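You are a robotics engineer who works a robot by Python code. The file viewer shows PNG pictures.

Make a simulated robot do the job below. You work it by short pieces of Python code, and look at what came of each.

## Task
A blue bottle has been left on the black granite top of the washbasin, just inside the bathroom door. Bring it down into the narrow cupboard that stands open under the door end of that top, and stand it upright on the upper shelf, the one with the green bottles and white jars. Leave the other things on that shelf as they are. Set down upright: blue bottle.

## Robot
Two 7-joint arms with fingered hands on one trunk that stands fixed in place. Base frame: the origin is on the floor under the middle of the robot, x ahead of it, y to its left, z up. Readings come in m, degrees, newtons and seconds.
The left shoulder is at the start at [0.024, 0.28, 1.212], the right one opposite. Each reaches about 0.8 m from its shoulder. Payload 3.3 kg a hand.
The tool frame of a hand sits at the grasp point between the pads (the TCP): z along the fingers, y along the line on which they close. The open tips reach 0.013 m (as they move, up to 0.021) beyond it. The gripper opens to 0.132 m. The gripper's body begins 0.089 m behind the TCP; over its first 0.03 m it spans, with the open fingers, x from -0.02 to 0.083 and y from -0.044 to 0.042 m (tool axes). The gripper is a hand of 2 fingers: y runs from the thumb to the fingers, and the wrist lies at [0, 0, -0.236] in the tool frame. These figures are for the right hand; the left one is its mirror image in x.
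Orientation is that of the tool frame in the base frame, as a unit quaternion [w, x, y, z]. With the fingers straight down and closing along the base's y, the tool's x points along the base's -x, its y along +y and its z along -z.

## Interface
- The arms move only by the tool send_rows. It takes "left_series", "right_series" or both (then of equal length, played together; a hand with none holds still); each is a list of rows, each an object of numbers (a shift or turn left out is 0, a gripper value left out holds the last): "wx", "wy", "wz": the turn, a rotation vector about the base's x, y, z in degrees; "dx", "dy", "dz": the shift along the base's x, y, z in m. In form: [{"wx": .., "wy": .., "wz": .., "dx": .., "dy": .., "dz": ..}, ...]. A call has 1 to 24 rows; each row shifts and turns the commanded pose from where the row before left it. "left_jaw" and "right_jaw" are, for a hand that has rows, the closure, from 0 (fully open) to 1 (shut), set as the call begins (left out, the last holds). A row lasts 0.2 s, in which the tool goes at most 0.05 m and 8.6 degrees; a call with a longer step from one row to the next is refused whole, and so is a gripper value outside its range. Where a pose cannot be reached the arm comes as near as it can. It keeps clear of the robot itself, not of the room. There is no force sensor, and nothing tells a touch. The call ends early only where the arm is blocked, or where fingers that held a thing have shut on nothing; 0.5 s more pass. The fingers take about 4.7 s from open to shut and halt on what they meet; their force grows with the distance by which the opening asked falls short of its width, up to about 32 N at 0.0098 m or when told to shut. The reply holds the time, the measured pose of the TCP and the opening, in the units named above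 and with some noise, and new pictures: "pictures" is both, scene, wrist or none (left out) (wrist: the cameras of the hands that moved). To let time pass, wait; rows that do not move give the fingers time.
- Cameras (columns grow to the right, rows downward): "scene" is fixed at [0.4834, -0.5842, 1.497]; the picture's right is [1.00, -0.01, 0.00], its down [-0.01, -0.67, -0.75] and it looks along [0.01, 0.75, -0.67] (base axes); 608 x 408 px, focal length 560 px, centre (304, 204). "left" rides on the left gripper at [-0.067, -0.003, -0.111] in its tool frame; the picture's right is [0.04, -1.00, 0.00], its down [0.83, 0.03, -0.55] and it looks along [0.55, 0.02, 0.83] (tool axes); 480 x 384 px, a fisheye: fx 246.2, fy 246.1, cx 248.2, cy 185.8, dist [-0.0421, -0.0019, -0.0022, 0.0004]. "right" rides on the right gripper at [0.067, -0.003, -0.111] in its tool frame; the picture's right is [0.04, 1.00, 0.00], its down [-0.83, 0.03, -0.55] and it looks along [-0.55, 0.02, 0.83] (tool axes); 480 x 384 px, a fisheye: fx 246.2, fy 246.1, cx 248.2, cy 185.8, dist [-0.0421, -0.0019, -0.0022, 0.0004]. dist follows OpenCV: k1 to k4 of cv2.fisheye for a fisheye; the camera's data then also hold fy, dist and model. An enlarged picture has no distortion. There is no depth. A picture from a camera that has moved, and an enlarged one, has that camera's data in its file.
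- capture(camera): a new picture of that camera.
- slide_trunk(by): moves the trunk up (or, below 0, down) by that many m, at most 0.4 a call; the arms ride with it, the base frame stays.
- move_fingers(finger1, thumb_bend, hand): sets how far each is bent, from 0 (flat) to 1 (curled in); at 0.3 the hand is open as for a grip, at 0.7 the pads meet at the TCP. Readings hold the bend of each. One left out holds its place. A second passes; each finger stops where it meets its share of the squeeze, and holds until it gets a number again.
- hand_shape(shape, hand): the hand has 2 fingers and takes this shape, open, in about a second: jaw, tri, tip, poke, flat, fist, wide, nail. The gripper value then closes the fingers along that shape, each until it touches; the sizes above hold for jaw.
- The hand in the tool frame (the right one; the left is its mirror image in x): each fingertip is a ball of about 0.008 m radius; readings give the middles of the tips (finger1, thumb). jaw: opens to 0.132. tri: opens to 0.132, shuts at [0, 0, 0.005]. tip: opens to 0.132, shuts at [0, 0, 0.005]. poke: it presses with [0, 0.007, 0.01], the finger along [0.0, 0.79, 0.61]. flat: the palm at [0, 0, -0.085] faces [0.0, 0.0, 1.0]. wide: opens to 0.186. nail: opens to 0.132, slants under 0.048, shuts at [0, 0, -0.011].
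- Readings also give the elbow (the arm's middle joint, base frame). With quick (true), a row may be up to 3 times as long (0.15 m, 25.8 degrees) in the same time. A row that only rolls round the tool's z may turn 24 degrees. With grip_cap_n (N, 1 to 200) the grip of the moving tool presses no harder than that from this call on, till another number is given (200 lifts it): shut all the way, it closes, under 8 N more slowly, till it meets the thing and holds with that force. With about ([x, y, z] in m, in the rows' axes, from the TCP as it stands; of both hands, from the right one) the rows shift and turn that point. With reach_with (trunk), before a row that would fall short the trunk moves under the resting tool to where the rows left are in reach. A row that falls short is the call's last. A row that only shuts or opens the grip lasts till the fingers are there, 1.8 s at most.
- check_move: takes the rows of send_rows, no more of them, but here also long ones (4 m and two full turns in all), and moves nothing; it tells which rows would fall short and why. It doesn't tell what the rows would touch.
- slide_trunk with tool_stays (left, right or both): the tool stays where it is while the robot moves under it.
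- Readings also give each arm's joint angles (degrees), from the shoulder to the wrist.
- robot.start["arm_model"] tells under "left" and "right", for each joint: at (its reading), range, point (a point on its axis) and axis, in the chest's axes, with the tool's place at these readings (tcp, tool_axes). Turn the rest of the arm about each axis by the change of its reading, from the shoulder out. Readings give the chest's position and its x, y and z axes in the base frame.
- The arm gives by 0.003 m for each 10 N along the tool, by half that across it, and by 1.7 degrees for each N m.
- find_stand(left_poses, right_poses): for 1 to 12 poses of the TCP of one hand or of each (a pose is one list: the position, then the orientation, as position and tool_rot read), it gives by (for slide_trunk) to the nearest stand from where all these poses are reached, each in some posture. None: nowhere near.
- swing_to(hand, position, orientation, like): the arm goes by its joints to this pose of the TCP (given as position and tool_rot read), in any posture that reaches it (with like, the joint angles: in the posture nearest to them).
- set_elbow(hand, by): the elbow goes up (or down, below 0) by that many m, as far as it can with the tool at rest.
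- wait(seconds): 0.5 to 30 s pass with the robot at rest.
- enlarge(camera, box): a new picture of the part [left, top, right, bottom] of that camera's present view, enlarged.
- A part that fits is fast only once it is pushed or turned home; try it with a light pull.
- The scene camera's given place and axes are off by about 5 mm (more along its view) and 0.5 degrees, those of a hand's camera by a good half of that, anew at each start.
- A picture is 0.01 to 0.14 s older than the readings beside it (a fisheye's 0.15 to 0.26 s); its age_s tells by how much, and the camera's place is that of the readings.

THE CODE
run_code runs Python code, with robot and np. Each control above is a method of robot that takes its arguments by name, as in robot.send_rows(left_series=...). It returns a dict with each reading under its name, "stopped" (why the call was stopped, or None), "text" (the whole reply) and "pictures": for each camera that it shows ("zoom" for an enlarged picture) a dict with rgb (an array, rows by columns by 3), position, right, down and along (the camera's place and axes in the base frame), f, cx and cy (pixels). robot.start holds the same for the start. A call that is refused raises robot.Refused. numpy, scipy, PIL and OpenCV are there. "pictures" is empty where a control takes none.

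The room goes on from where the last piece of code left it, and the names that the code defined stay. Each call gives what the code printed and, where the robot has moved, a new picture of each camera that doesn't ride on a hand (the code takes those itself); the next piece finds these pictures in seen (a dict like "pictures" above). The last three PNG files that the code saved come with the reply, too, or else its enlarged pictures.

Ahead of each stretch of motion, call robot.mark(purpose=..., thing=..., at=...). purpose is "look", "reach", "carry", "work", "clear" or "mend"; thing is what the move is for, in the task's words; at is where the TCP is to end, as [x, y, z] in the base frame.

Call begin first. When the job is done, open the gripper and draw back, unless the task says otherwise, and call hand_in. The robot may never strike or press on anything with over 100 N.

Request:
begin()

```text
The code runs in /workdir/runs/start0.
t: 0.0
left_position: [0.3519, 0.2804, 1.2356]
left_tool_rot: [0.0, 0.0, 1.0, 0.0]
left_finger_gap: 0.132
left_shape: jaw
left_bend: [0.3, 0.3]
left_fingertips: [[0.0003, 0.0745, 0.004], [-0.0003, -0.0749, 0.0055]]
left_joint angles: [163.6, 12.7, -144.5, 84.6, -83.6, 69.5, -141.1]
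left_elbow: [0.1363, 0.3278, 1.4796]
right_position: [0.3654, -0.1835, 1.1738]
right_tool_rot: [-0.001, 0.0, 1.0, 0.0]
right_finger_gap: 0.1321
right_shape: jaw
right_bend: [0.3, 0.3]
right_fingertips: [[-0.0006, 0.0738, 0.0047], [-0.0004, -0.0744, 0.0055]]
right_joint angles: [147.1, 14.0, -116.3, 89.7, -83.7, 53.3, 65.6]
right_elbow: [0.1956, -0.3248, 1.444]
trunk travel left (down, up): [-0.494, 0.267]
chest position: [0.0093, 0.0001, 1.2118]
chest axes: [[0.9997, 0.0002, -0.0244], [-0.0002, 1.0, -0.0002], [0.0244, 0.0002, 0.9997]]
at 0 s; pictures: scene
```

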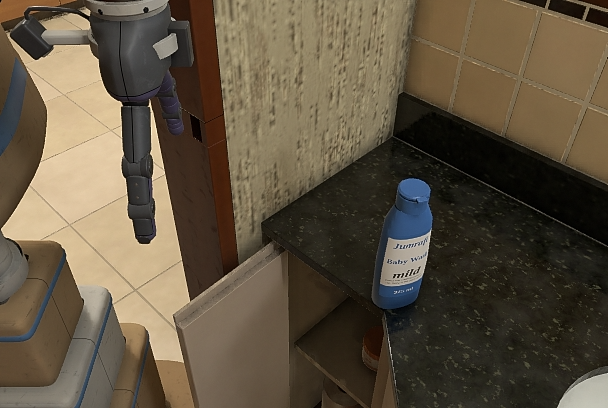

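```python
from PIL import Image
import json
print(robot.start.keys())
print(robot.start['arm_model'])
def sv(p,name,scale=1):
    im=Image.fromarray(p['rgb'])
    if scale!=1: im=im.resize((int(im.width*scale),int(im.height*scale)),Image.LANCZOS)
    im.save(name)
P0={}
for c in ['scene','left','right']:
    r=robot.capture(camera=c)
    p=r['pictures'][c]; P0[c]=p
    print(c,{k:v for k,v in p.items() if k!='rgb'})
    sv(p,c+'0.png',2)
```

```text
dict_keys(['stopped', 'text', 't', 'left_position', 'left_tool_rot', 'left_finger_gap', 'left_shape', 'left_bend', 'left_fingertips', 'left_joint angles', 'left_elbow', 'right_position', 'right_tool_rot', 'right_finger_gap', 'right_shape', 'right_bend', 'right_fingertips', 'right_joint angles', 'right_elbow', 'trunk travel left (down, up)', 'chest position', 'chest axes', 'pictures', 'arm_model'])
{'left': {'at': [163.56, 12.75, -144.52, 84.61, -83.6, 69.48, -141.11], 'range': [[-66.0, 170.0], [-23.0, 147.0], [-147.0, 147.0], [2.0, 144.0], [-84.0, 84.0], [-115.0, 115.0], [-172.0, 172.0]], 'point': [[0.0161, 0.2139, 0.0009], [0.0161, 0.2799, 0.001], [0.04, 0.2992, 0.0828], [0.1188, 0.3281, 0.2707], [0.2906, 0.2283, 0.294], [0.3328, 0.2799, 0.2703], [0.3343, 0.2799, 0.2153]], 'axis': [[0.0, -1.0, -0.0002], [-0.96, -0.0001, 0.28], [-0.2731, -0.2204, -0.9364], [0.5069, 0.7943, -0.3348], [-0.1951, -0.2726, -0.9421], [-0.7779, 0.628, -0.0206], [-0.0267, -0.0003, 0.9996]], 'slides': [False, False, False, False, False, False, False], 'tcp': [0.3392, 0.28, 0.0341], 'tool_axes': [[-0.9996, 0.0002, -0.0267], [0.0002, 1.0, 0.0003], [0.0267, 0.0003, -0.9996]]}, 'right': {'at': [147.07, 14.03, -116.26, 89.69, -83.71, 53.33, 65.56], 'range': [[-66.0, 170.0], [-23.0, 147.0], [-147.0, 147.0], [2.0, 144.0], [-84.0, 84.0], [-115.0, 115.0], [-172.0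, 172.0]], 'point': [[0.0161, -0.2144, 0.0008], [0.0161, -0.2805, 0.0008], [0.062, -0.3017, 0.0721], [0.1828, -0.3265, 0.2368], [0.2951, -0.1615, 0.2497], [0.3479, -0.185, 0.2088], [0.3494, -0.1849, 0.1538]], 'axis': [[0.0, -1.0, -0.0002], [0.8411, 0.0001, -0.5409], [0.5247, -0.2426, 0.816], [-0.6963, 0.4291, 0.5754], [0.5221, -0.2474, 0.8163], [0.4134, 0.9105, 0.0115], [0.0268, 0.0005, -0.9996]], 'slides': [False, False, False, False, False, False, False], 'tcp': [0.3542, -0.1849, -0.0275], 'tool_axes': [[-0.9996, -0.0003, -0.0268], [-0.0003, 1.0, 0.0005], [0.0268, 0.0005, -0.9996]]}}
scene {'position': array([ 0.4834, -0.5842,  1.497 ]), 'right': array([ 1.    , -0.0094,  0.    ]), 'down': array([-0.0063, -0.6668, -0.7452]), 'along': array([ 0.007 ,  0.7452, -0.6668]), 'f': 560.5, 'cx': 304.0, 'cy': 204.0, 'age_s': 0.028}
left {'position': array([0.4192, 0.2801, 1.345 ]), 'right': array([-0.0422, -0.9991, -0.    ]), 'down': array([-0.8316,  0.0351,  0.5542]), 'along': array([-0.5537,  0.0234, -0.8324]), 'f': 246.2, 'cx': 248.2, 'cy': 185.8, 'fy': 246.1, 'dist': array([-0.0421, -0.0019, -0.0022,  0.0004]), 'model': 'fisheye', 'age_s': 0.209}
right {'position': array([ 0.2988, -0.1867,  1.2843]), 'right': array([-0.04  ,  0.9992,  0.0019]), 'down': array([0.8336, 0.0323, 0.5514]), 'along': array([ 0.5509,  0.0237, -0.8342]), 'f': 246.2, 'cx': 248.2, 'cy': 185.8, 'fy': 246.1, 'dist': array([-0.0421, -0.0019, -0.0022,  0.0004]), 'model': 'fisheye', 'age_s': 0.208}
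at 0 s; pictures: scene0.png, left0.png, right0.png
```

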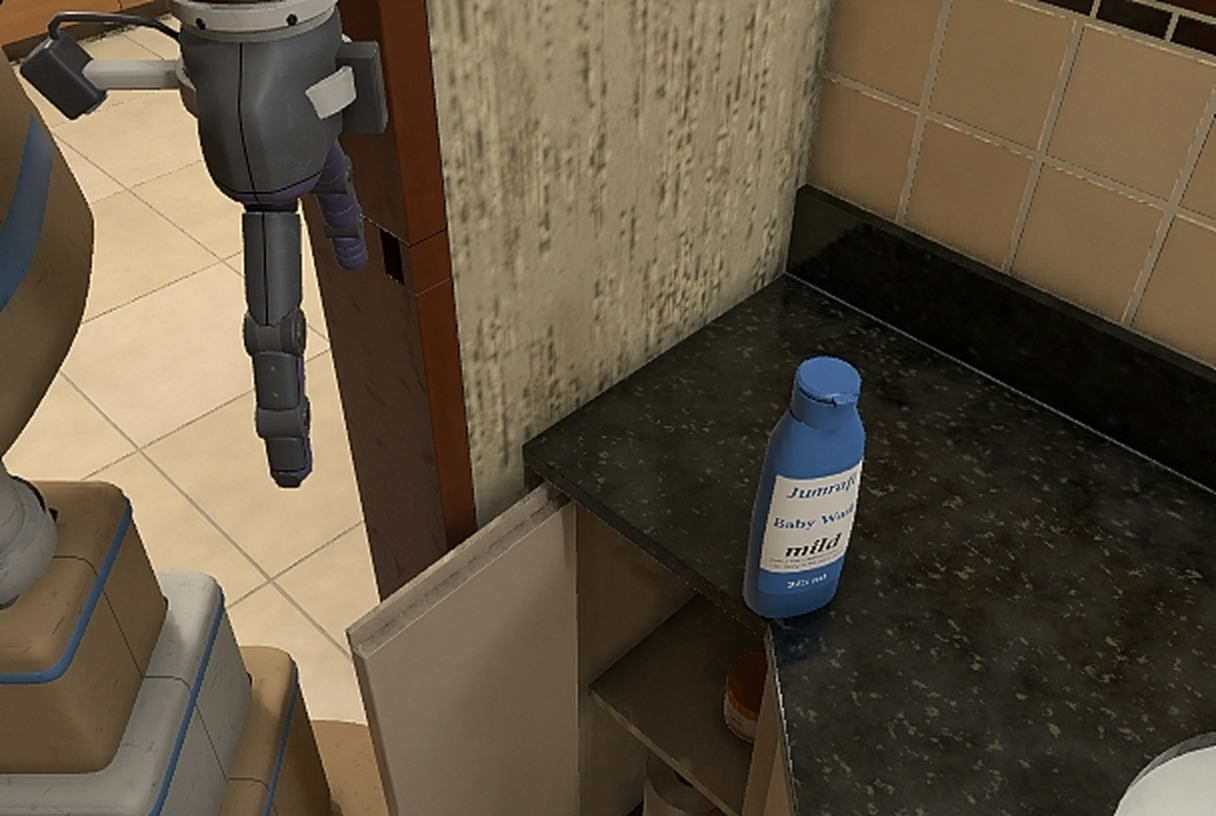

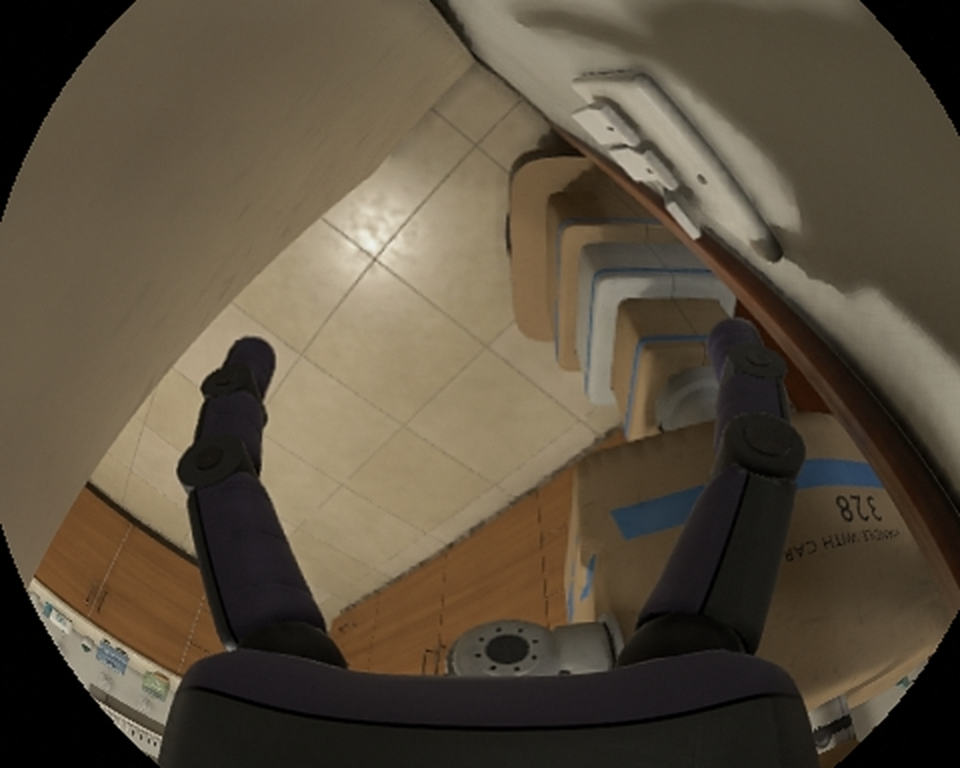

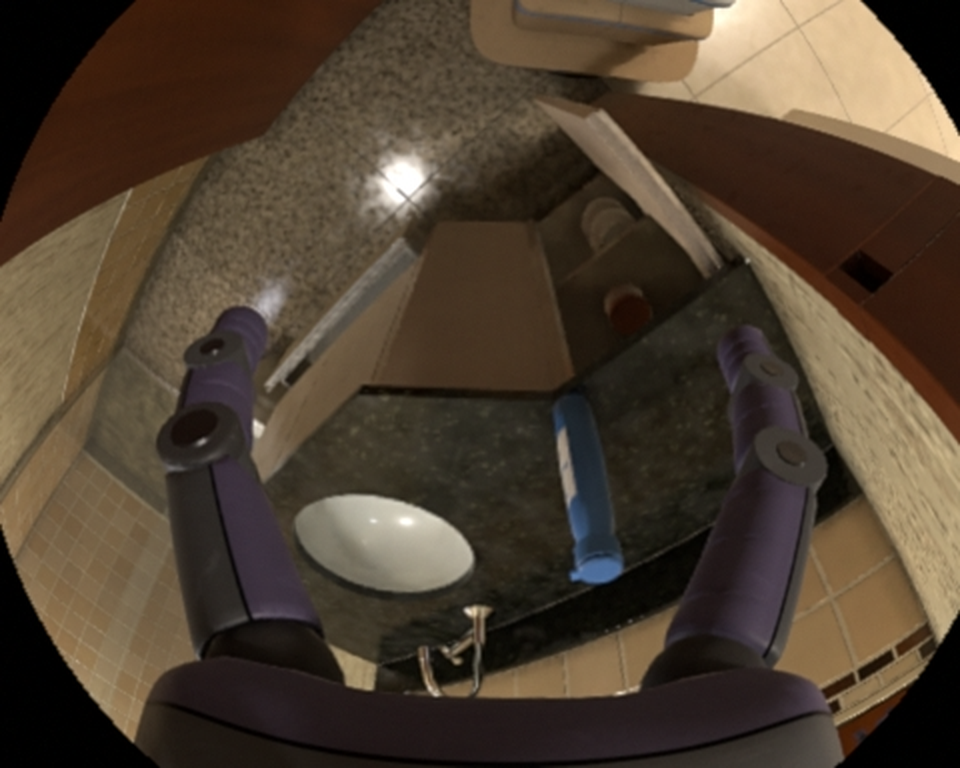

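```python
Z={}
r=robot.enlarge(camera='right',box=[240,30,400,200]); Z['a']=r['pictures']['zoom']; print({k:v for k,v in Z['a'].items() if k!='rgb'}, Z['a']['rgb'].shape)
r=robot.enlarge(camera='right',box=[235,180,355,305]); Z['b']=r['pictures']['zoom']; print({k:v for k,v in Z['b'].items() if k!='rgb'}, Z['b']['rgb'].shape)
r=robot.enlarge(camera='scene',box=[250,160,470,408]); Z['c']=r['pictures']['zoom']; print({k:v for k,v in Z['c'].items() if k!='rgb'}, Z['c']['rgb'].shape)
def svg(p,name,g=0.6,scale=1):
    a=(255*(p['rgb']/255.)**g).astype(np.uint8)
    im=Image.fromarray(a)
    if scale!=1: im=im.resize((int(im.width*scale),int(im.height*scale)),Image.LANCZOS)
    im.save(name)
for k in 'abc': svg(Z[k],'z'+k+'.png')
```

```text
{'position': array([ 0.2988, -0.1867,  1.2843]), 'right': array([-0.04  ,  0.9992,  0.0019]), 'down': array([0.8336, 0.0323, 0.5514]), 'along': array([ 0.5509,  0.0237, -0.8342]), 'f': 477.2, 'cx': 31.4, 'cy': 447.4, 'age_s': 0.208} (480, 480, 3)
{'position': array([ 0.2988, -0.1867,  1.2843]), 'right': array([-0.04  ,  0.9992,  0.0019]), 'down': array([0.8336, 0.0323, 0.5514]), 'along': array([ 0.5509,  0.0237, -0.8342]), 'f': 790.9, 'cx': 57.3, 'cy': 19.9, 'age_s': 0.208} (480, 480, 3)
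{'position': array([ 0.4834, -0.5842,  1.497 ]), 'right': array([ 1.    , -0.0094,  0.    ]), 'down': array([-0.0063, -0.6668, -0.7452]), 'along': array([ 0.007 ,  0.7452, -0.6668]), 'f': 922.1, 'cx': 211.9, 'cy': 72.4, 'age_s': 0.028} (408, 608, 3)
at 0 s; pictures: za.png, zb.png, zc.png
```

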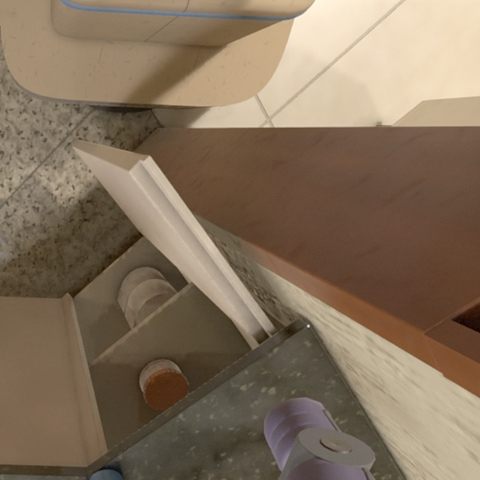

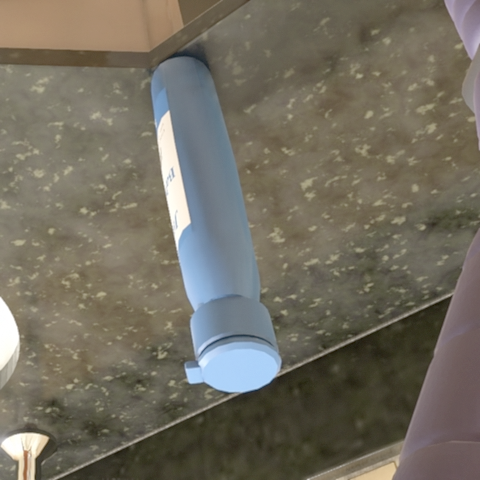

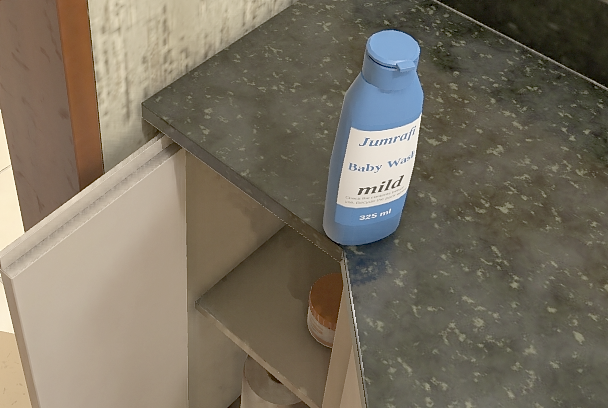

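```python
import cv2
from scipy.spatial.transform import Rotation as Rot
np.set_printoptions(precision=4,suppress=True)
def ray(p,u,v):
    if p.get('model')=='fisheye':
        K=np.array([[p['f'],0,p['cx']],[0,p['fy'],p['cy']],[0,0,1.]])
        xd=(u-p['cx'])/p['f']; yd=(v-p['cy'])/p['fy']; td=np.hypot(xd,yd); k=p['dist']; t=td
        for _ in range(20):
            f=t*(1+k[0]*t**2+k[1]*t**4+k[2]*t**6+k[3]*t**8)-td
            df=1+3*k[0]*t**2+5*k[1]*t**4+7*k[2]*t**6+9*k[3]*t**8
            t-=f/df
        s=np.sin(t)/max(td,1e-9); c=np.array([xd*s,yd*s,np.cos(t)])
    else:
        c=np.array([(u-p['cx'])/p['f'],(v-p['cy'])/p['f'],1.])
    d=c[0]*np.array(p['right'])+c[1]*np.array(p['down'])+c[2]*np.array(p['along'])
    return np.array(p['position'],float),d/np.linalg.norm(d)
def proj(p,X):
    X=np.atleast_2d(X)-np.array(p['position'])
    c=np.stack([X@np.array(p['right']),X@np.array(p['down']),X@np.array(p['along'])],1)
    if p.get('model')=='fisheye':
        r=np.hypot(c[:,0],c[:,1]); t=np.arctan2(r,c[:,2]); k=p['dist']
        td=t*(1+k[0]*t**2+k[1]*t**4+k[2]*t**6+k[3]*t**8)
        return np.stack([p['cx']+p['f']*td*c[:,0]/r,p['cy']+p['fy']*td*c[:,1]/r],1)
    return np.stack([p['cx']+p['f']*c[:,0]/c[:,2],p['cy']+p['f']*c[:,1]/c[:,2]],1)
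def tri(*obs):
    A=np.zeros((3,3));b=np.zeros(3);R=[ray(*o) for o in obs]
    for o,d in R:
        M=np.eye(3)-np.outer(d,d);A+=M;b+=M@o
    X=np.linalg.solve(A,b)
    return X,[round(float(np.linalg.norm(np.cross(X-o,d))),4) for o,d in R]
def onz(p,u,v,z):
    o,d=ray(p,u,v); return o+d*(z-o[2])/d[2]
a,b,c=Z['a'],Z['b'],Z['c']
print('cap top',tri((b,240,366),(c,393,46)))
print('counter corner wall',tri((a,309,326),(c,142,103)))
print('counter inner corner',tri((b,150,68),(c,342,250)))
print('shelf front left',tri((a,192,284),(c,196,303)))
print('jar top',tri((a,166,391),(c,334,297)))
print('door outer top (inside face)',tri((a,130,170),(c,9,281)))
print('door outer top (outside face)',tri((a,149,156),(c,0,262)))
```

```text
cap top (array([ 0.6144, -0.0926,  1.0792]), [0.0013, 0.0013])
counter corner wall (array([0.4242, 0.0518, 0.8919]), [0.0023, 0.0023])
counter inner corner (array([ 0.5959, -0.1164,  0.8835]), [0.0018, 0.0018])
shelf front left (array([0.4741, 0.0583, 0.5558]), [0.0052, 0.0052])
jar top (array([0.6345, 0.0421, 0.5907]), [0.0053, 0.0053])
door outer top (inside face) (array([ 0.317 , -0.1066,  0.8324]), [0.0052, 0.0052])
door outer top (outside face) (array([ 0.3075, -0.0941,  0.8415]), [0.0039, 0.0039])
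at 0 s; pictures: none, as the robot has not moved
```

```python
def zoom(cam,box,key,g=0.6,scale=2):
    r=robot.enlarge(camera=cam,box=box); Z[key]=r['pictures']['zoom']; svg(Z[key],'z'+key+'.png',g,scale); return Z[key]
zoom('scene',[160,210,400,408],'d')
zoom('right',[255,85,385,205],'e')
zoom('right',[120,60,310,230],'f')
```

```text
at 0 s; pictures: zd.png, ze.png, zf.png
```

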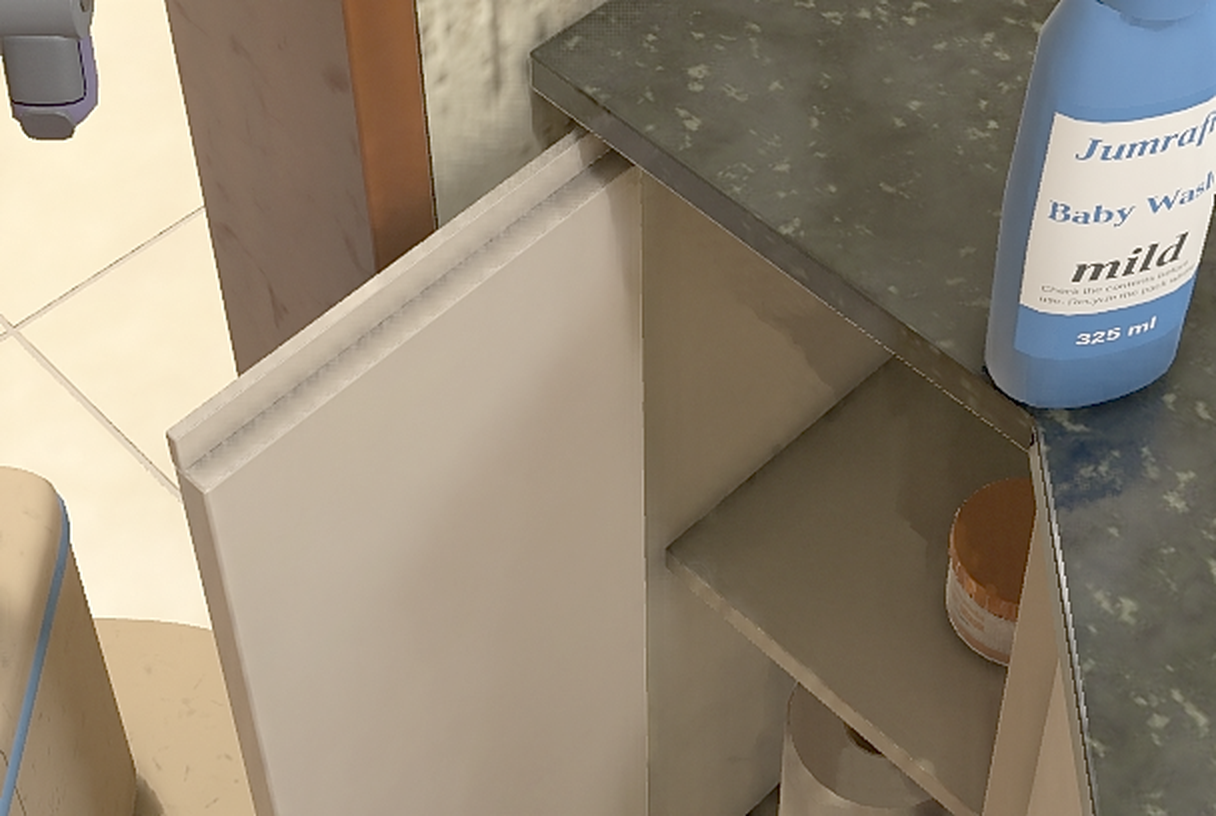

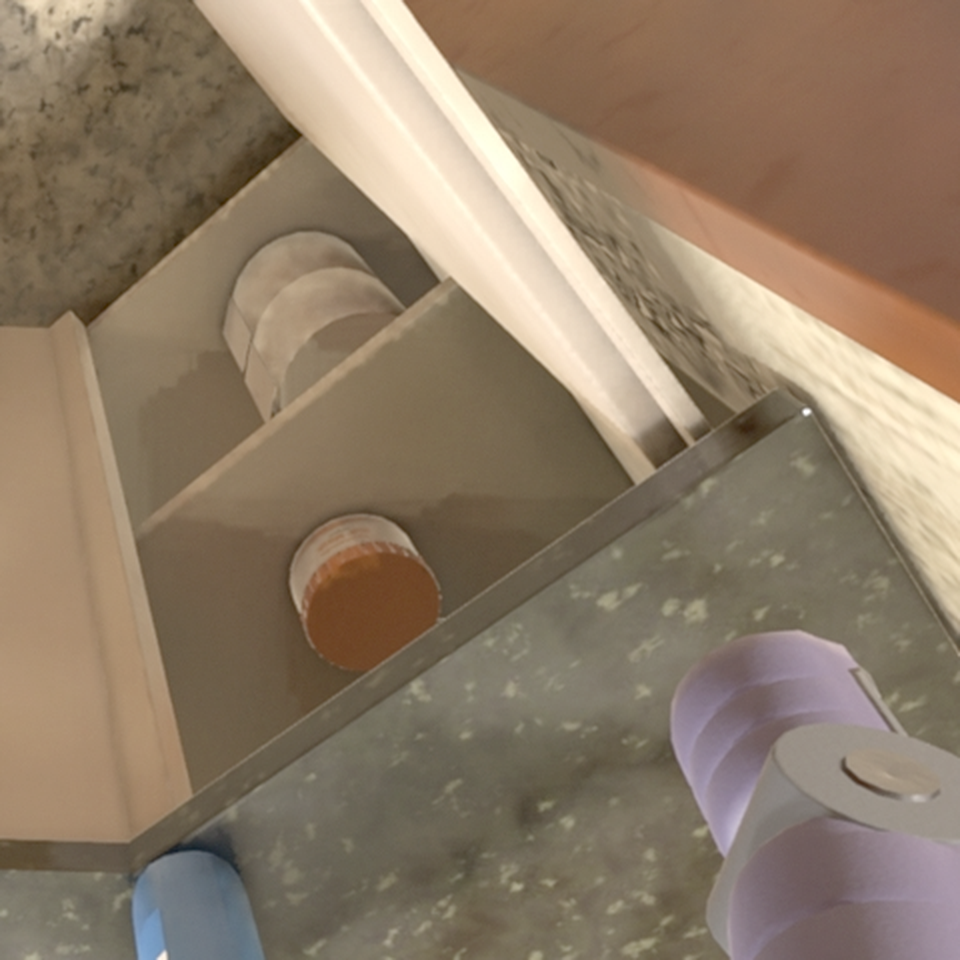

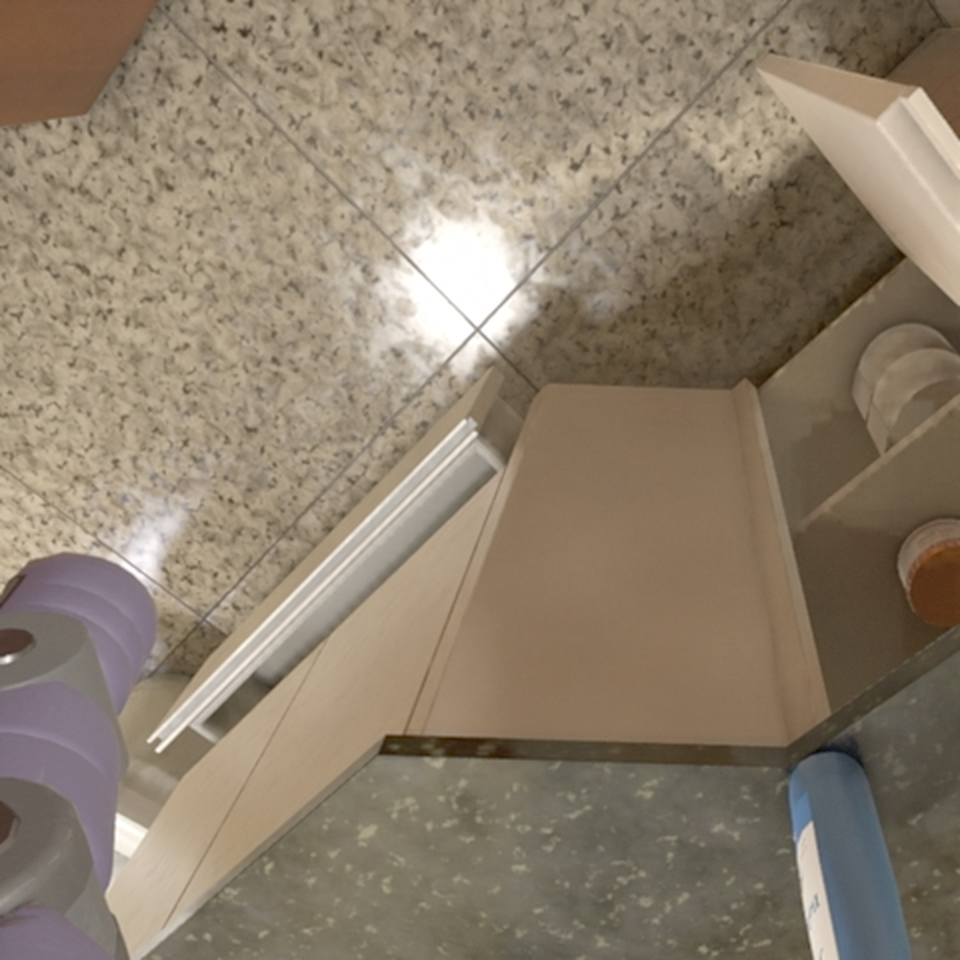

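```python
d,e,f=Z['d'],Z['e'],Z['f']
def h(p,u,v): return (p,(u+0.5)/2-0.5,(v+0.5)/2-0.5)
print('counter corner top',tri(h(d,532,55),h(e,808,410)))
print('counter corner bot',tri(h(d,532,90),h(e,782,388)))
print('counter inner top',tri(h(d,1038,420),h(e,133,874)))
print('counter inner bot',tri(h(d,1030,450),h(e,130,841)))
print('shelf FL top',tri(h(d,667,549),h(e,455,284)))
print('door inner top',tri(h(d,208,492),h(f,878,122)))
print('door outer top',tri(h(d,167,434),h(f,920,88)))
print('jar top',tri(h(d,1018,540),h(e,371,611)))
for z in [0.885]:
    print('counter edge',[onz(*h(f,u,v),z) for u,v in [(788,768),(380,756),(140,958)]])
    print('wall edge',[onz(P0['scene'],u/2,v/2,z) for u,v in [(524,445),(786,272),(1216,494)]])
for z in [0.55,0.56]:
    print('shelf edge',[onz(*h(e,u,v),z) for u,v in [(455,284),(140,542)]],[onz(*h(d,u,v),z) for u,v in [(667,549),(975,810),(893,355)]])
print('door top', [onz(*h(d,u,v),0.835) for u,v in [(208,492),(638,168)]])
for z in [0.1,0.15,0.2]:
    print(z,'bottom',[onz(*h(f,u,v),z) for u,v in [(757,68),(745,380),(757,388),(733,389),(545,384),(905,258)]])
for z in [0.78,0.8,0.82,0.84,0.86]:
    print(z,'right edge top',[onz(*h(e,u,v),z) for u,v in [(191,795),(130,838)]])
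print('floor',[onz(*h(f,u,v),0) for u,v in [(477,332),(790,0),(200,620),(170,20),(87,115),(0,126),(158,0)]])
```

```text
counter corner top (array([0.424 , 0.0523, 0.8901]), [0.0024, 0.0024])
counter corner bot (array([0.4235, 0.0535, 0.871 ]), [0.0031, 0.0031])
counter inner top (array([ 0.5976, -0.1153,  0.8821]), [0.0017, 0.0017])
counter inner bot (array([ 0.5965, -0.1145,  0.8645]), [0.0014, 0.0014])
shelf FL top (array([0.4738, 0.06  , 0.5569]), [0.0051, 0.0051])
door inner top (array([ 0.3192, -0.1064,  0.8346]), [0.004, 0.004])
door outer top (array([ 0.3068, -0.0965,  0.8543]), [0.0042, 0.0042])
jar top (array([0.6369, 0.0437, 0.5862]), [0.0048, 0.0048])
counter edge [array([ 0.5969, -0.1154,  0.885 ]), array([ 0.5973, -0.3157,  0.885 ]), array([ 0.745, -0.468,  0.885])]
wall edge [array([0.4231, 0.0566, 0.885 ]), array([0.6602, 0.2913, 0.885 ]), array([ 0.9474, -0.0018,  0.885 ])]
shelf edge [array([0.4797, 0.0659, 0.55  ]), array([ 0.6224, -0.0742,  0.55  ])] [array([0.4699, 0.0605, 0.55  ]), array([ 0.6054, -0.075 ,  0.55  ]), array([0.5869, 0.1777, 0.55  ])]
shelf edge [array([0.4772, 0.0625, 0.56  ]), array([ 0.618 , -0.0757,  0.56  ])] [array([0.4701, 0.0537, 0.56  ]), array([ 0.6041, -0.0804,  0.56  ]), array([0.5858, 0.1697, 0.56  ])]
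door top [array([ 0.3161, -0.109 ,  0.835 ]), array([0.462 , 0.0425, 0.835 ])]
0.1 bottom [array([ 0.3203, -0.0967,  0.1   ]), array([ 0.6256, -0.0838,  0.1   ]), array([ 0.6342, -0.0691,  0.1   ]), array([ 0.6365, -0.0969,  0.1   ]), array([ 0.6393, -0.3153,  0.1   ]), array([0.4881, 0.0793, 0.1   ])]
0.15 bottom [array([ 0.3194, -0.1005,  0.15  ]), array([ 0.6118, -0.0882,  0.15  ]), array([ 0.6201, -0.0741,  0.15  ]), array([ 0.6222, -0.1007,  0.15  ]), array([ 0.625 , -0.3098,  0.15  ]), array([0.4801, 0.0681, 0.15  ])]
0.2 bottom [array([ 0.3185, -0.1043,  0.2   ]), array([ 0.598 , -0.0925,  0.2   ]), array([ 0.6059, -0.079 ,  0.2   ]), array([ 0.608 , -0.1045,  0.2   ]), array([ 0.6106, -0.3044,  0.2   ]), array([0.4721, 0.0568, 0.2   ])]
0.78 right edge top [array([ 0.6336, -0.0759,  0.78  ]), array([ 0.6566, -0.099 ,  0.78  ])]
0.8 right edge top [array([ 0.6204, -0.0803,  0.8   ]), array([ 0.6424, -0.1025,  0.8   ])]
0.82 right edge top [array([ 0.6071, -0.0847,  0.82  ]), array([ 0.6282, -0.106 ,  0.82  ])]
0.84 right edge top [array([ 0.5938, -0.0891,  0.84  ]), array([ 0.614 , -0.1094,  0.84  ])]
0.86 right edge top [array([ 0.5805, -0.0935,  0.86  ]), array([ 0.5998, -0.1129,  0.86  ])]
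floor [array([ 0.6083, -0.4074, -0.    ]), array([ 0.261, -0.06 ,  0.   ]), array([ 1.0249, -0.8319,  0.    ]), array([ 0.3042, -0.7091,  0.    ]), array([ 0.395 , -0.8201,  0.    ]), array([ 0.4095, -0.9188,  0.    ]), array([ 0.2873, -0.7176,  0.    ])]
at 0 s; pictures: none, as the robot has not moved
```

```python
s2=np.sqrt(.5)
U=np.array([s2,s2,0]);V=np.array([-s2,s2,0])
def uv(X): X=np.array(X); return np.array([X@U,X@V,X[...,2]]).T
def xy(u,v,z): return u*U+v*V+np.array([0,0,z])
zoom('left',[220,10,420,200],'g',0.8)
zoom('left',[320,100,470,300],'h',0.7)
zoom('right',[280,20,470,220],'i',0.7)
L=P0['left']
print([uv(onz(L,u/2,v/2,0)) for u,v in [(476,60),(523,98),(550,125),(322,218),(90,482)]])
```

```text
[array([ 0.5861, -0.1196,  0.    ]), array([ 0.4219, -0.1226,  0.    ]), array([ 0.3177, -0.1169,  0.    ]), array([0.6295, 0.5086, 0.    ]), array([1.1418, 2.7908, 0.    ])]
at 0 s; pictures: zg.png, zh.png, zi.png
```

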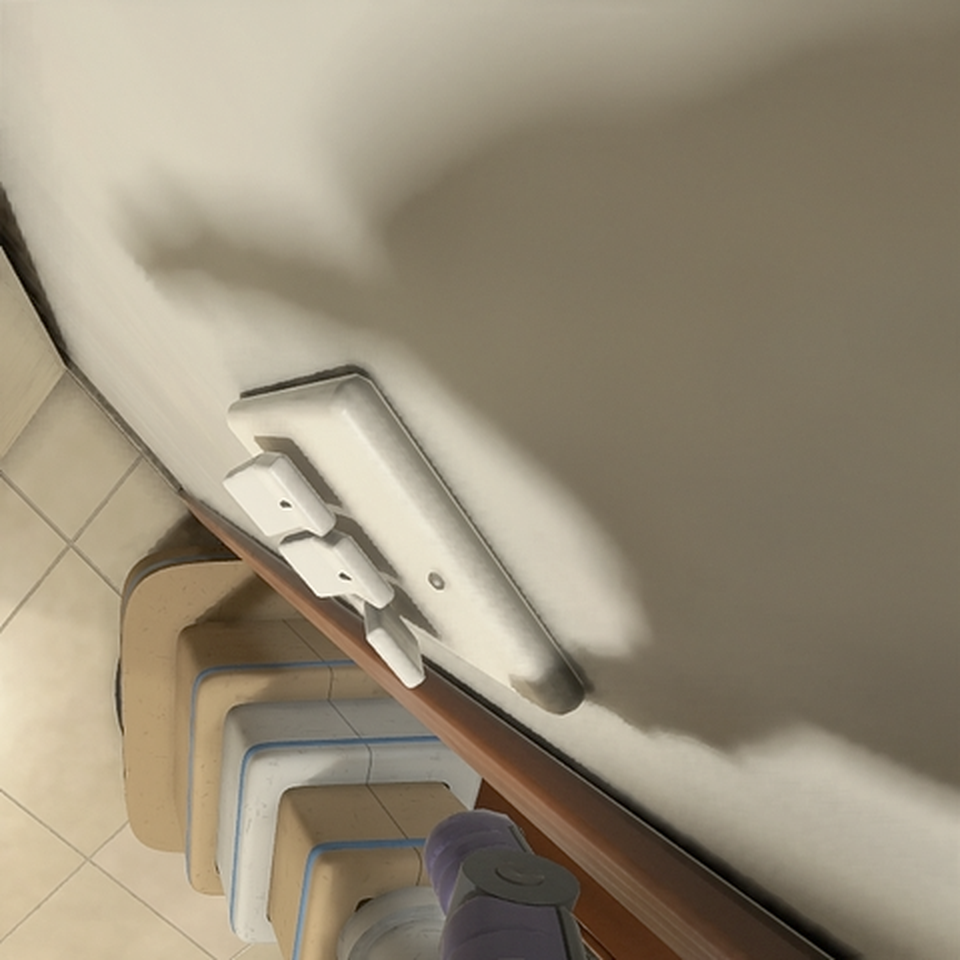

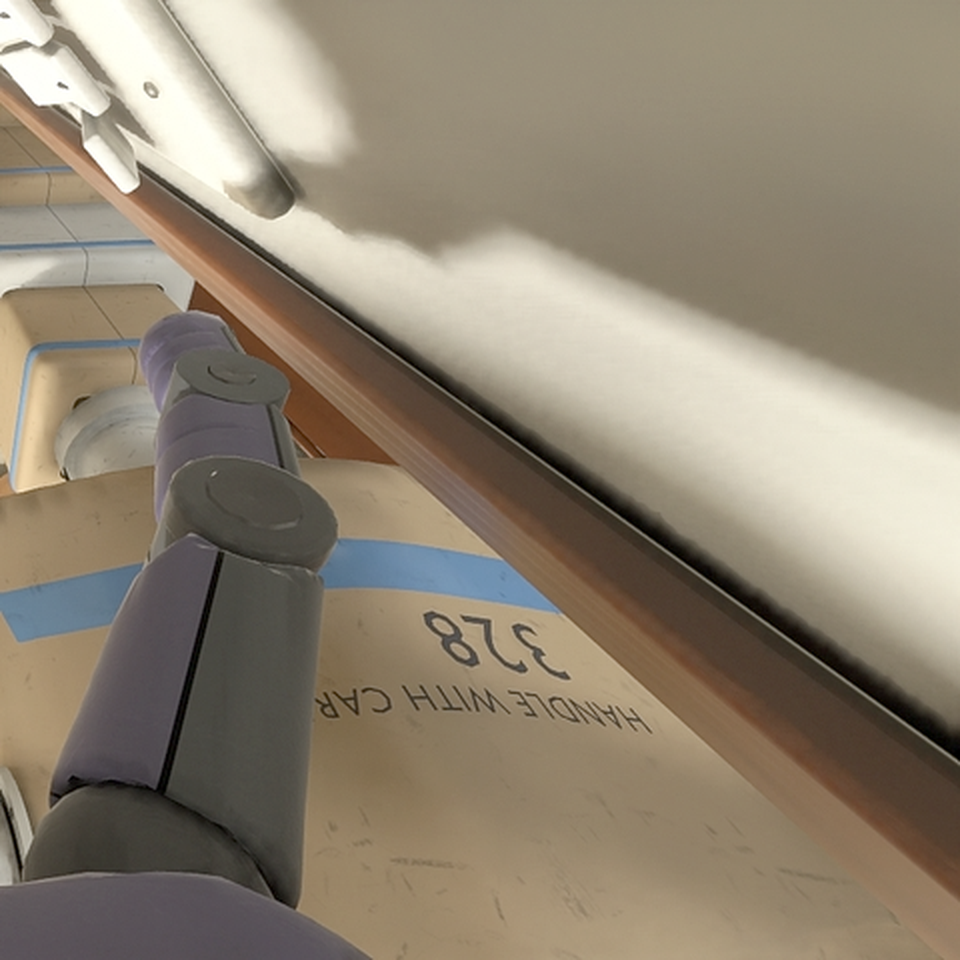

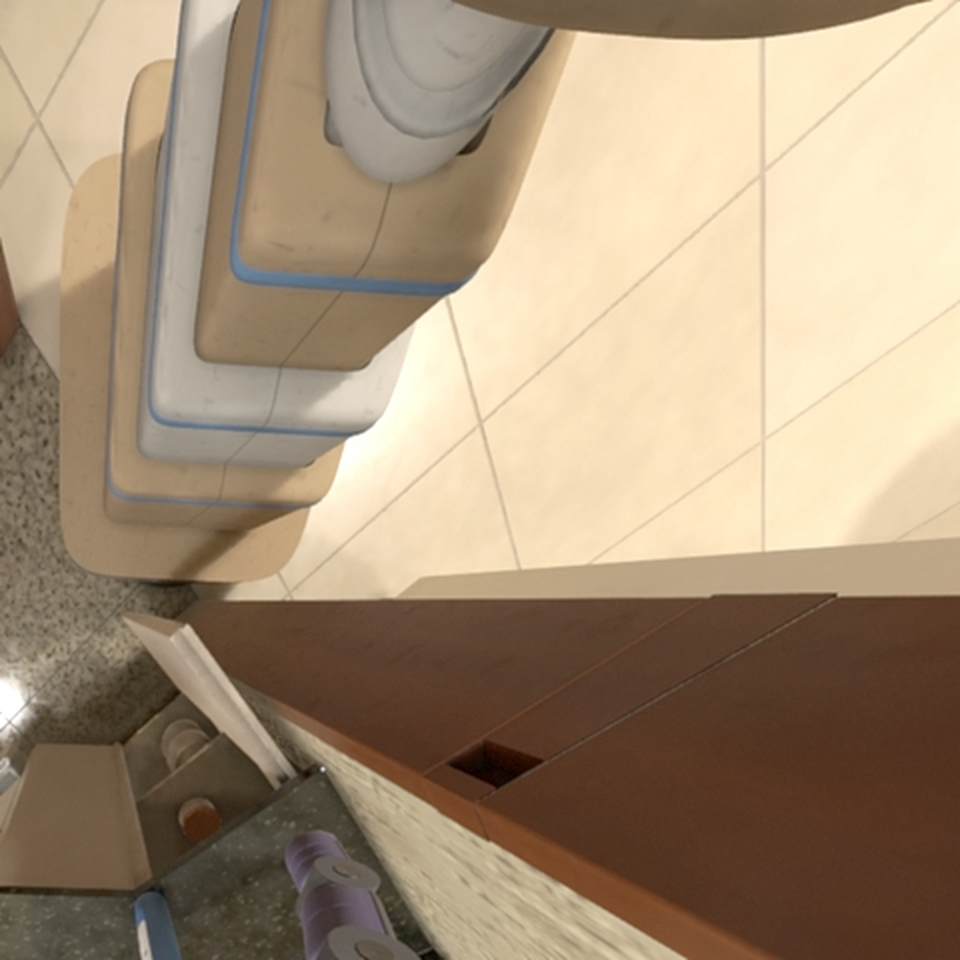

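```python
def onplane(p,u,v,n,c):
    o,dd=ray(p,u,v); return o+dd*(c-o@n)/(dd@n)
g=Z['g']; hh=Z['h']; i_=Z['i']
print('cam',uv(L['position']),'thumb',uv([0.352,0.205,1.23]))
print('floor-wall',[uv(onz(*h(g,u,v),0)) for u,v in [(66,370),(140,457),(185,505),(0,445)]])
for w in [-0.12,-0.13,-0.14,-0.15]:
    print(w,'plate',[uv(onplane(*h(g,u,v),V,w)) for u,v in [(242,396),(360,368),(587,688)]], 'casing',[uv(onplane(*h(g,u,v),V,w)) for u,v in [(830,958),(430,662)]])
print('jamb floor',[uv(onz(*h(i_,u,v),0)) for u,v in [(196,601),(398,597),(420,578)]])
print('strike',[uv(tri(h(i_,*p1),h(P0['scene'],*p2))[0]) for p1,p2 in [((477,802),(411,245)),((425,776),(416,293))]])
print('jamb far edge',[uv(onplane(*h(i_,u,v),U,0.29)) for u,v in [(836,596),(712,596),(958,597)]])
zoom('scene',[340,170,470,320],'j',0.7)
zoom('right',[265,190,335,300],'k',0.7)
```

```text
cam [ 0.4945 -0.0984  1.345 ] thumb [ 0.3939 -0.1039  1.23  ]
floor-wall [array([ 0.585, -0.116,  0.   ]), array([ 0.4217, -0.1118,  0.    ]), array([ 0.3179, -0.114 ,  0.    ]), array([0.5998, 0.0296, 0.    ])]
-0.12 plate [array([ 0.4784, -0.12  ,  1.1828]), array([ 0.4785, -0.12  ,  1.2556]), array([ 0.43  , -0.12  ,  1.2558])] casing [array([ 0.387 , -0.12  ,  1.2745]), array([ 0.3919, -0.12  ,  1.1496])]
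-0.13 plate [array([ 0.4709, -0.13  ,  1.1079]), array([ 0.4711, -0.13  ,  1.2142]), array([ 0.4002, -0.13  ,  1.2145])] casing [array([ 0.3373, -0.13  ,  1.2419]), array([ 0.3445, -0.13  ,  1.0593])]
-0.14 plate [array([ 0.4634, -0.14  ,  1.0329]), array([ 0.4637, -0.14  ,  1.1729]), array([ 0.3704, -0.14  ,  1.1733])] casing [array([ 0.2876, -0.14  ,  1.2093]), array([ 0.2971, -0.14  ,  0.969 ])]
-0.15 plate [array([ 0.456, -0.15 ,  0.958]), array([ 0.4563, -0.15  ,  1.1316]), array([ 0.3406, -0.15  ,  1.1321])] casing [array([ 0.2379, -0.15  ,  1.1767]), array([ 0.2497, -0.15  ,  0.8787])]
jamb floor [array([ 0.27  , -0.1265,  0.    ]), array([0.6209, 0.2665, 0.    ]), array([0.6181, 0.3228, 0.    ])]
strike [array([ 0.2563, -0.2632,  1.1126]), array([ 0.2553, -0.2637,  1.0784])]
jamb far edge [array([ 0.29  , -0.1108,  1.0788]), array([ 0.29  , -0.11  ,  1.0375]), array([ 0.29  , -0.1118,  1.1083])]
at 0 s; pictures: zj.png, zk.png
```

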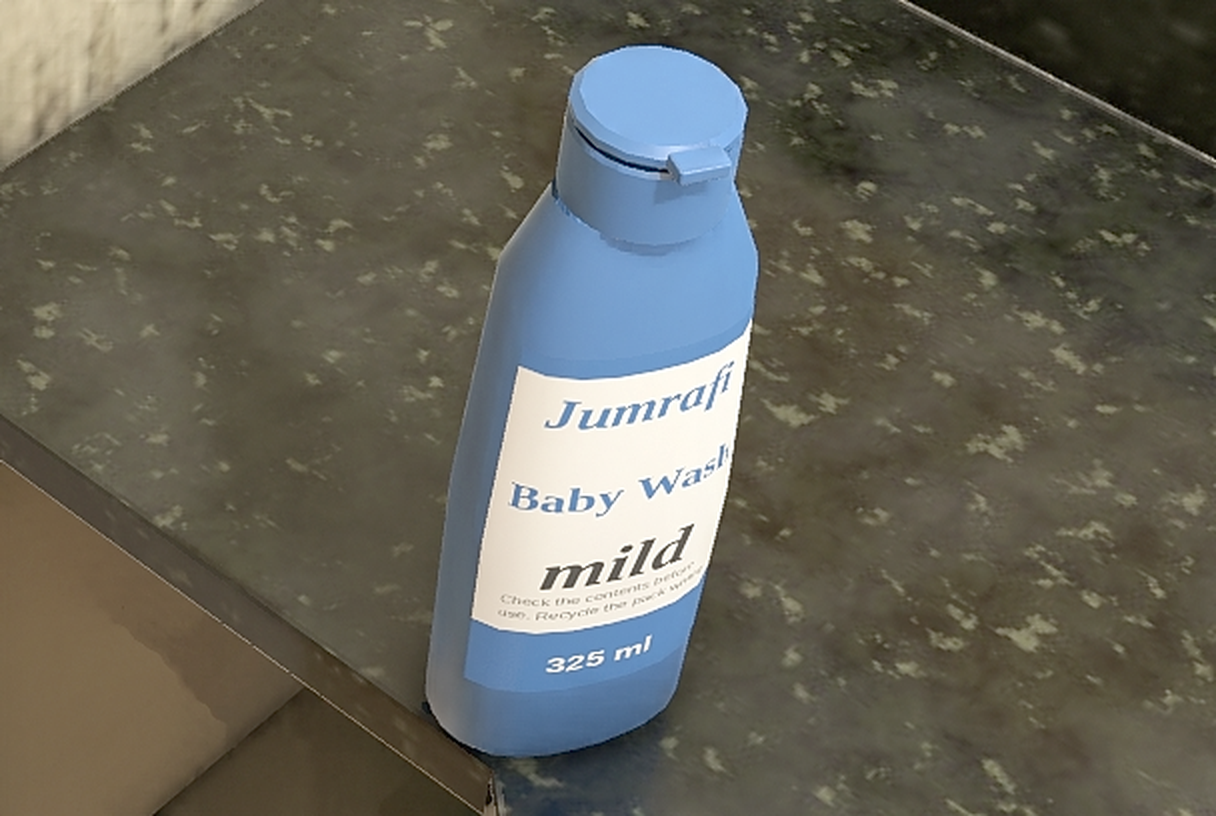

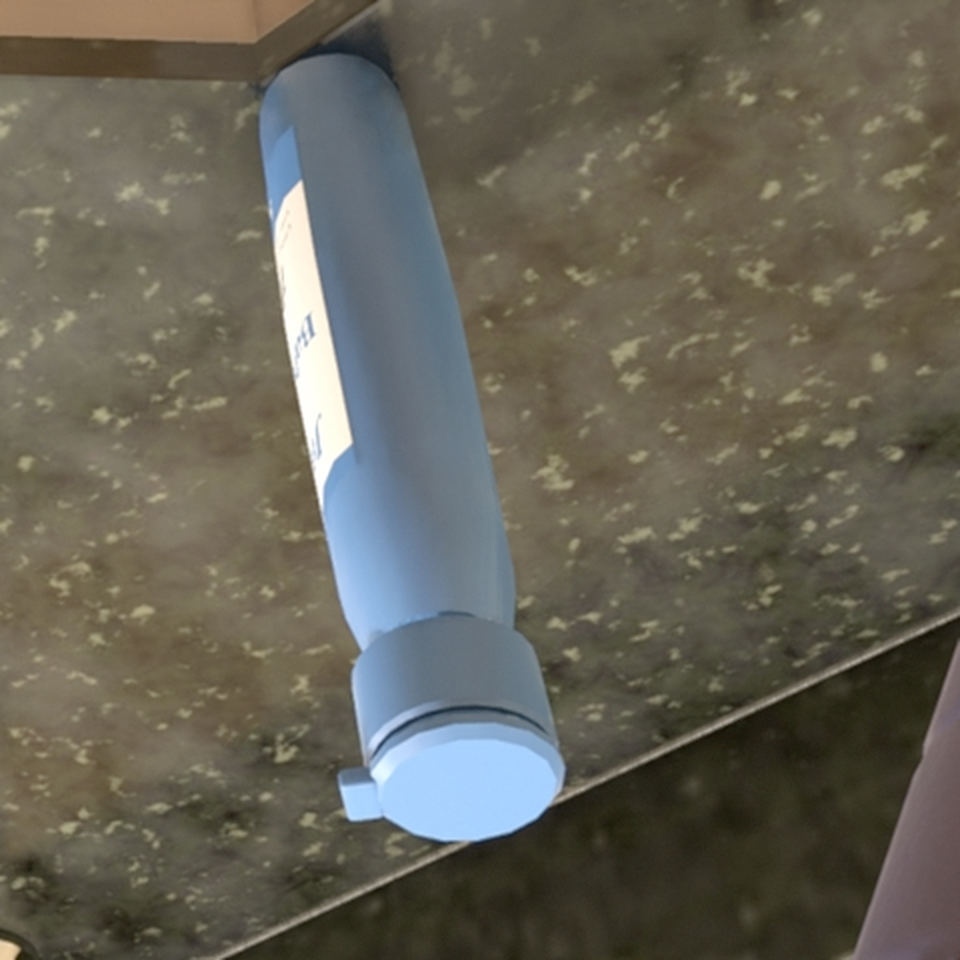

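```python
j,k=Z['j'],Z['k']
cap,_=tri(h(j,659,96),h(k,468,790));print('cap',cap,_)
for nm,p1,p2 in [('label TL',(518,367),(353,443)),('label BL',(471,621),(302,181)),('band BL',(464,680),(293,124)),('tab outer L',(679,174),(346,786)),('tab outer R',(732,163),(349,821))]:
    print(nm,tri(h(j,*p1),h(k,*p2)))
t1=onz(*h(j,679,174),cap[2]-0.002);t2=onz(*h(j,732,163),cap[2]-0.002);print(t1,t2,np.degrees(np.arctan2(*(t2-t1)[1::-1])))
m=(t1+t2)/2-onz(*h(j,659,96),cap[2]);print('tab dir',np.degrees(np.arctan2(m[1],m[0]))+90)
t1=onz(*h(k,346,786),cap[2]-0.002);t2=onz(*h(k,349,821),cap[2]-0.002)
m=(t1+t2)/2-onz(*h(k,468,790),cap[2]);print('tab dir',np.degrees(np.arctan2(m[1],m[0]))+90)
print('base outline',[onz(*h(j,u,v),0.884)[:2]-cap[:2] for u,v in [(430,712),(450,738),(490,754),(530,756),(580,748),(630,730),(668,705)]])
print('cap dia',np.linalg.norm(onz(*h(k,372,780),cap[2]-.004)-onz(*h(k,565,775),cap[2]-.004)))
def Rtool(az,pitch):
    a_,p_=np.radians([az,pitch])
    z=np.array([np.cos(a_)*np.cos(p_),np.sin(a_)*np.cos(p_),-np.sin(p_)])
    y=np.array([np.sin(a_),-np.cos(a_),0]); x=np.cross(y,z)
    return Rot.from_matrix(np.stack([x,y,z],1))
def quat(R): q=R.as_quat(); return [float(q[3]),float(q[0]),float(q[1]),float(q[2])]
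def fromq(q): return Rot.from_quat([q[1],q[2],q[3],q[0]])
def pose(p,R): return [float(x) for x in p]+quat(R)
for pitch in [10,20,30,40]:
    print(pitch,'grasp',robot.find_stand(right_poses=[pose([0.614,-0.093,0.99],Rtool(19,pitch))])['text'])
    print(pitch,'place',robot.find_stand(right_poses=[pose(xy(0.44,-0.37,0.66),Rtool(45,pitch)),pose(xy(0.26,-0.39,0.69),Rtool(45,pitch))])['text'])
```

```text
cap [ 0.6145 -0.0932  1.0809] [0.0008, 0.0008]
label TL (array([ 0.5894, -0.1099,  1.0183]), [0.0003, 0.0003])
label BL (array([ 0.587 , -0.1116,  0.9358]), [0.0016, 0.0016])
band BL (array([ 0.5874, -0.1111,  0.9129]), [0.0016, 0.0016])
tab outer L (array([ 0.6153, -0.1161,  1.0797]), [0.0004, 0.0004])
tab outer R (array([ 0.6264, -0.1139,  1.0802]), [0.0008, 0.0008])
[ 0.6158 -0.1146  1.0789] [ 0.6274 -0.1113  1.0789] 16.077832619154737
tab dir 17.577423274649504
tab dir 21.406731037940006
base outline [array([-0.0328, -0.0063]), array([-0.0286, -0.0146]), array([-0.0191, -0.0196]), array([-0.0092, -0.0203]), array([ 0.0036, -0.018 ]), array([ 0.0169, -0.0125]), array([ 0.0277, -0.0047])]
cap dia 0.03626172174868449
10 grasp by: 0.0
10 place by: -0.3
20 grasp by: 0.0
20 place by: -0.3
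30 grasp by: 0.0
30 place by: -0.3
40 grasp by: 0.0
40 place by: -0.3
at 0 s; pictures: scene
```

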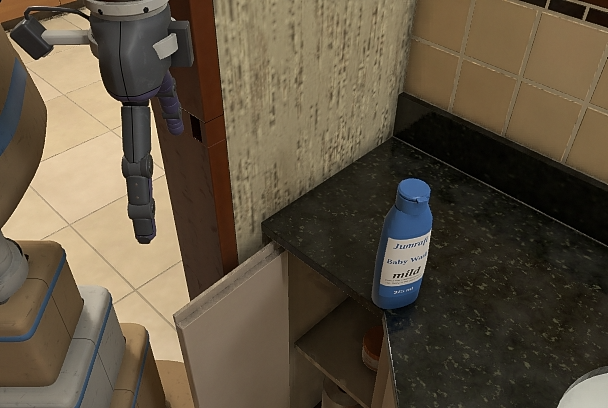

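```python
from scipy.spatial.transform import Slerp
from scipy.optimize import least_squares
def RT(az,pitch): return Rtool(az,pitch)*Rot.from_euler('z',180,degrees=True)
AM=robot.start['arm_model']
def fk(side,q,cp,cax):
    m=AM[side]; R=np.eye(3); t=np.zeros(3); pts=[]
    for i in range(7):
        p=np.array(m['point'][i]); ax=np.array(m['axis'][i])
        pts.append(R@p+t)
        Ri=Rot.from_rotvec(ax/np.linalg.norm(ax)*np.radians(q[i]-m['at'][i])).as_matrix()
        t=R@(p-Ri@p)+t; R=R@Ri
    pts.append(R@np.array(m['tcp'])+t)
    C=np.array(cax).T
    return np.array(pts)@C.T+np.array(cp), C@R@np.array(m['tool_axes']).T
S=robot.start
pts,Rm=fk('right',S['right_joint angles'],S['chest position'],S['chest axes']);print(pts,Rm)
print(uv(fk('left',S['left_joint angles'],S['chest position'],S['chest axes'])[0]))
def rows_from(ps,Rs):
    rows=[]
    for i in range(1,len(ps)):
        dp=ps[i]-ps[i-1]; w=np.degrees((Rs[i]*Rs[i-1].inv()).as_rotvec())
        rows.append(dict(dx=float(dp[0]),dy=float(dp[1]),dz=float(dp[2]),wx=float(w[0]),wy=float(w[1]),wz=float(w[2])))
    return rows
def bez(P,t):
    P=[np.array(p,float) for p in P]
    while len(P)>1: P=[P[i]*(1-t)+P[i+1]*t for i in range(len(P)-1)]
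    return P[0]
def ease(t): return 0.5*t+0.5*(3*t*t-2*t**3)
def track(q,ps,Rs,dz=0):
    cp=np.array(S['chest position'])+[0,0,dz]; lo,hi=np.array(AM['right']['range']).T; q=np.clip(np.array(q,float),lo+.1,hi-.1); out=[]
    for p,R in zip(ps,Rs):
        q0=q.copy()
        def res(x):
            P,M=fk('right',x,cp,S['chest axes'])
            return np.r_[(P[-1]-p)*100,(Rot.from_matrix(M)*R.inv()).as_rotvec()*30,(x-q0)*0.005]
        q=least_squares(res,q0,bounds=(lo,hi)).x
        out.append((q.copy(),fk('right',q,cp,S['chest axes'])[0]))
    return out
AZ,PIT=18.5,25
Rg=RT(AZ,PIT); fw=np.array([np.cos(np.radians(AZ)),np.sin(np.radians(AZ)),0])
G=np.array([0.6142,-0.093,1.005])
pre=G-0.085*fw+[0,0,0.02]
p0=np.array(S['right_position']);R0=fromq(S['right_tool_rot'])
N=13
sl=Slerp([0,1],Rot.concatenate([R0,Rg]))
ps=[bez([p0,p0+[0.03,0.01,-0.07],pre-0.06*fw+[0,0,0.02],pre],ease(i/N)) for i in range(N+1)]
Rs=[sl(ease(i/N)) for i in range(N+1)]
rows1=rows_from(ps,Rs)
r=robot.check_move(right_series=rows_from(ps+[G],Rs+[Rg]));print(r['text'])
for q,P in track(S['right_joint angles'],ps+[G],Rs+[Rg])[::2]: print(q.round(0),P[3],uv(P[4]),uv(P[5]))
```

```text
[[ 0.0255 -0.2143  1.2122]
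 [ 0.0255 -0.2804  1.2123]
 [ 0.0731 -0.3015  1.2825]
 [ 0.1978 -0.3262  1.4442]
 [ 0.3104 -0.1612  1.4542]
 [ 0.3622 -0.1847  1.4121]
 [ 0.3624 -0.1847  1.3571]
 [ 0.3629 -0.1849  1.1757]] [[-1.      0.0002  0.0032]
 [ 0.0002  1.     -0.0007]
 [-0.0032 -0.0007 -1.    ]]
[[ 0.1693  0.1334  1.2123]
 [ 0.2159  0.1801  1.2124]
 [ 0.2478  0.1754  1.2936]
 [ 0.327   0.1369  1.4796]
 [ 0.3782 -0.0555  1.4988]
 [ 0.4441 -0.0485  1.4741]
 [ 0.4443 -0.0486  1.4191]
 [ 0.4448 -0.049   1.2378]]
every row is in reach
right fingertips at the last pose, as now bent (base frame): [[0.594, -0.023, 1.004], [0.641, -0.163, 1.004]]
[ 147.   13. -117.   89.  -84.   53.   65.] [ 0.2001 -0.3233  1.4431] [ 0.1095 -0.3351  1.4524] [ 0.129  -0.3885  1.4102]
[ 144.   20. -111.  100.  -77.   42.   76.] [ 0.2048 -0.3529  1.4318] [ 0.0858 -0.3337  1.4332] [ 0.116 -0.377  1.386]
[ 140.   24. -109.  112.  -71.   25.   84.] [ 0.2135 -0.3747  1.4157] [ 0.067  -0.3323  1.3987] [ 0.1025 -0.3642  1.3464]
[ 135.   26. -110.  121.  -65.    5.   88.] [ 0.2297 -0.3822  1.3954] [ 0.0607 -0.3337  1.353 ] [ 0.0938 -0.3552  1.2943]
[ 128.   25. -114.  124.  -60.  -19.   87.] [ 0.2528 -0.3801  1.3671] [ 0.066  -0.3412  1.3011] [ 0.0916 -0.3529  1.2362]
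[ 119.   25. -118.  124.  -51.  -39.   78.] [ 0.2736 -0.3815  1.3297] [ 0.0734 -0.3579  1.2491] [ 0.0944 -0.3567  1.1815]
[ 112.   27. -123.  121.  -33.  -53.   59.] [ 0.2828 -0.3925  1.2949] [ 0.0717 -0.3825  1.2017] [ 0.0989 -0.3634  1.1392]
[ 105.   19. -128.   96.  -14.  -43.   43.] [ 0.3049 -0.3517  1.2617] [ 0.1316 -0.4209  1.1568] [ 0.1768 -0.4044  1.1049]
at 0 s; pictures: scene
```

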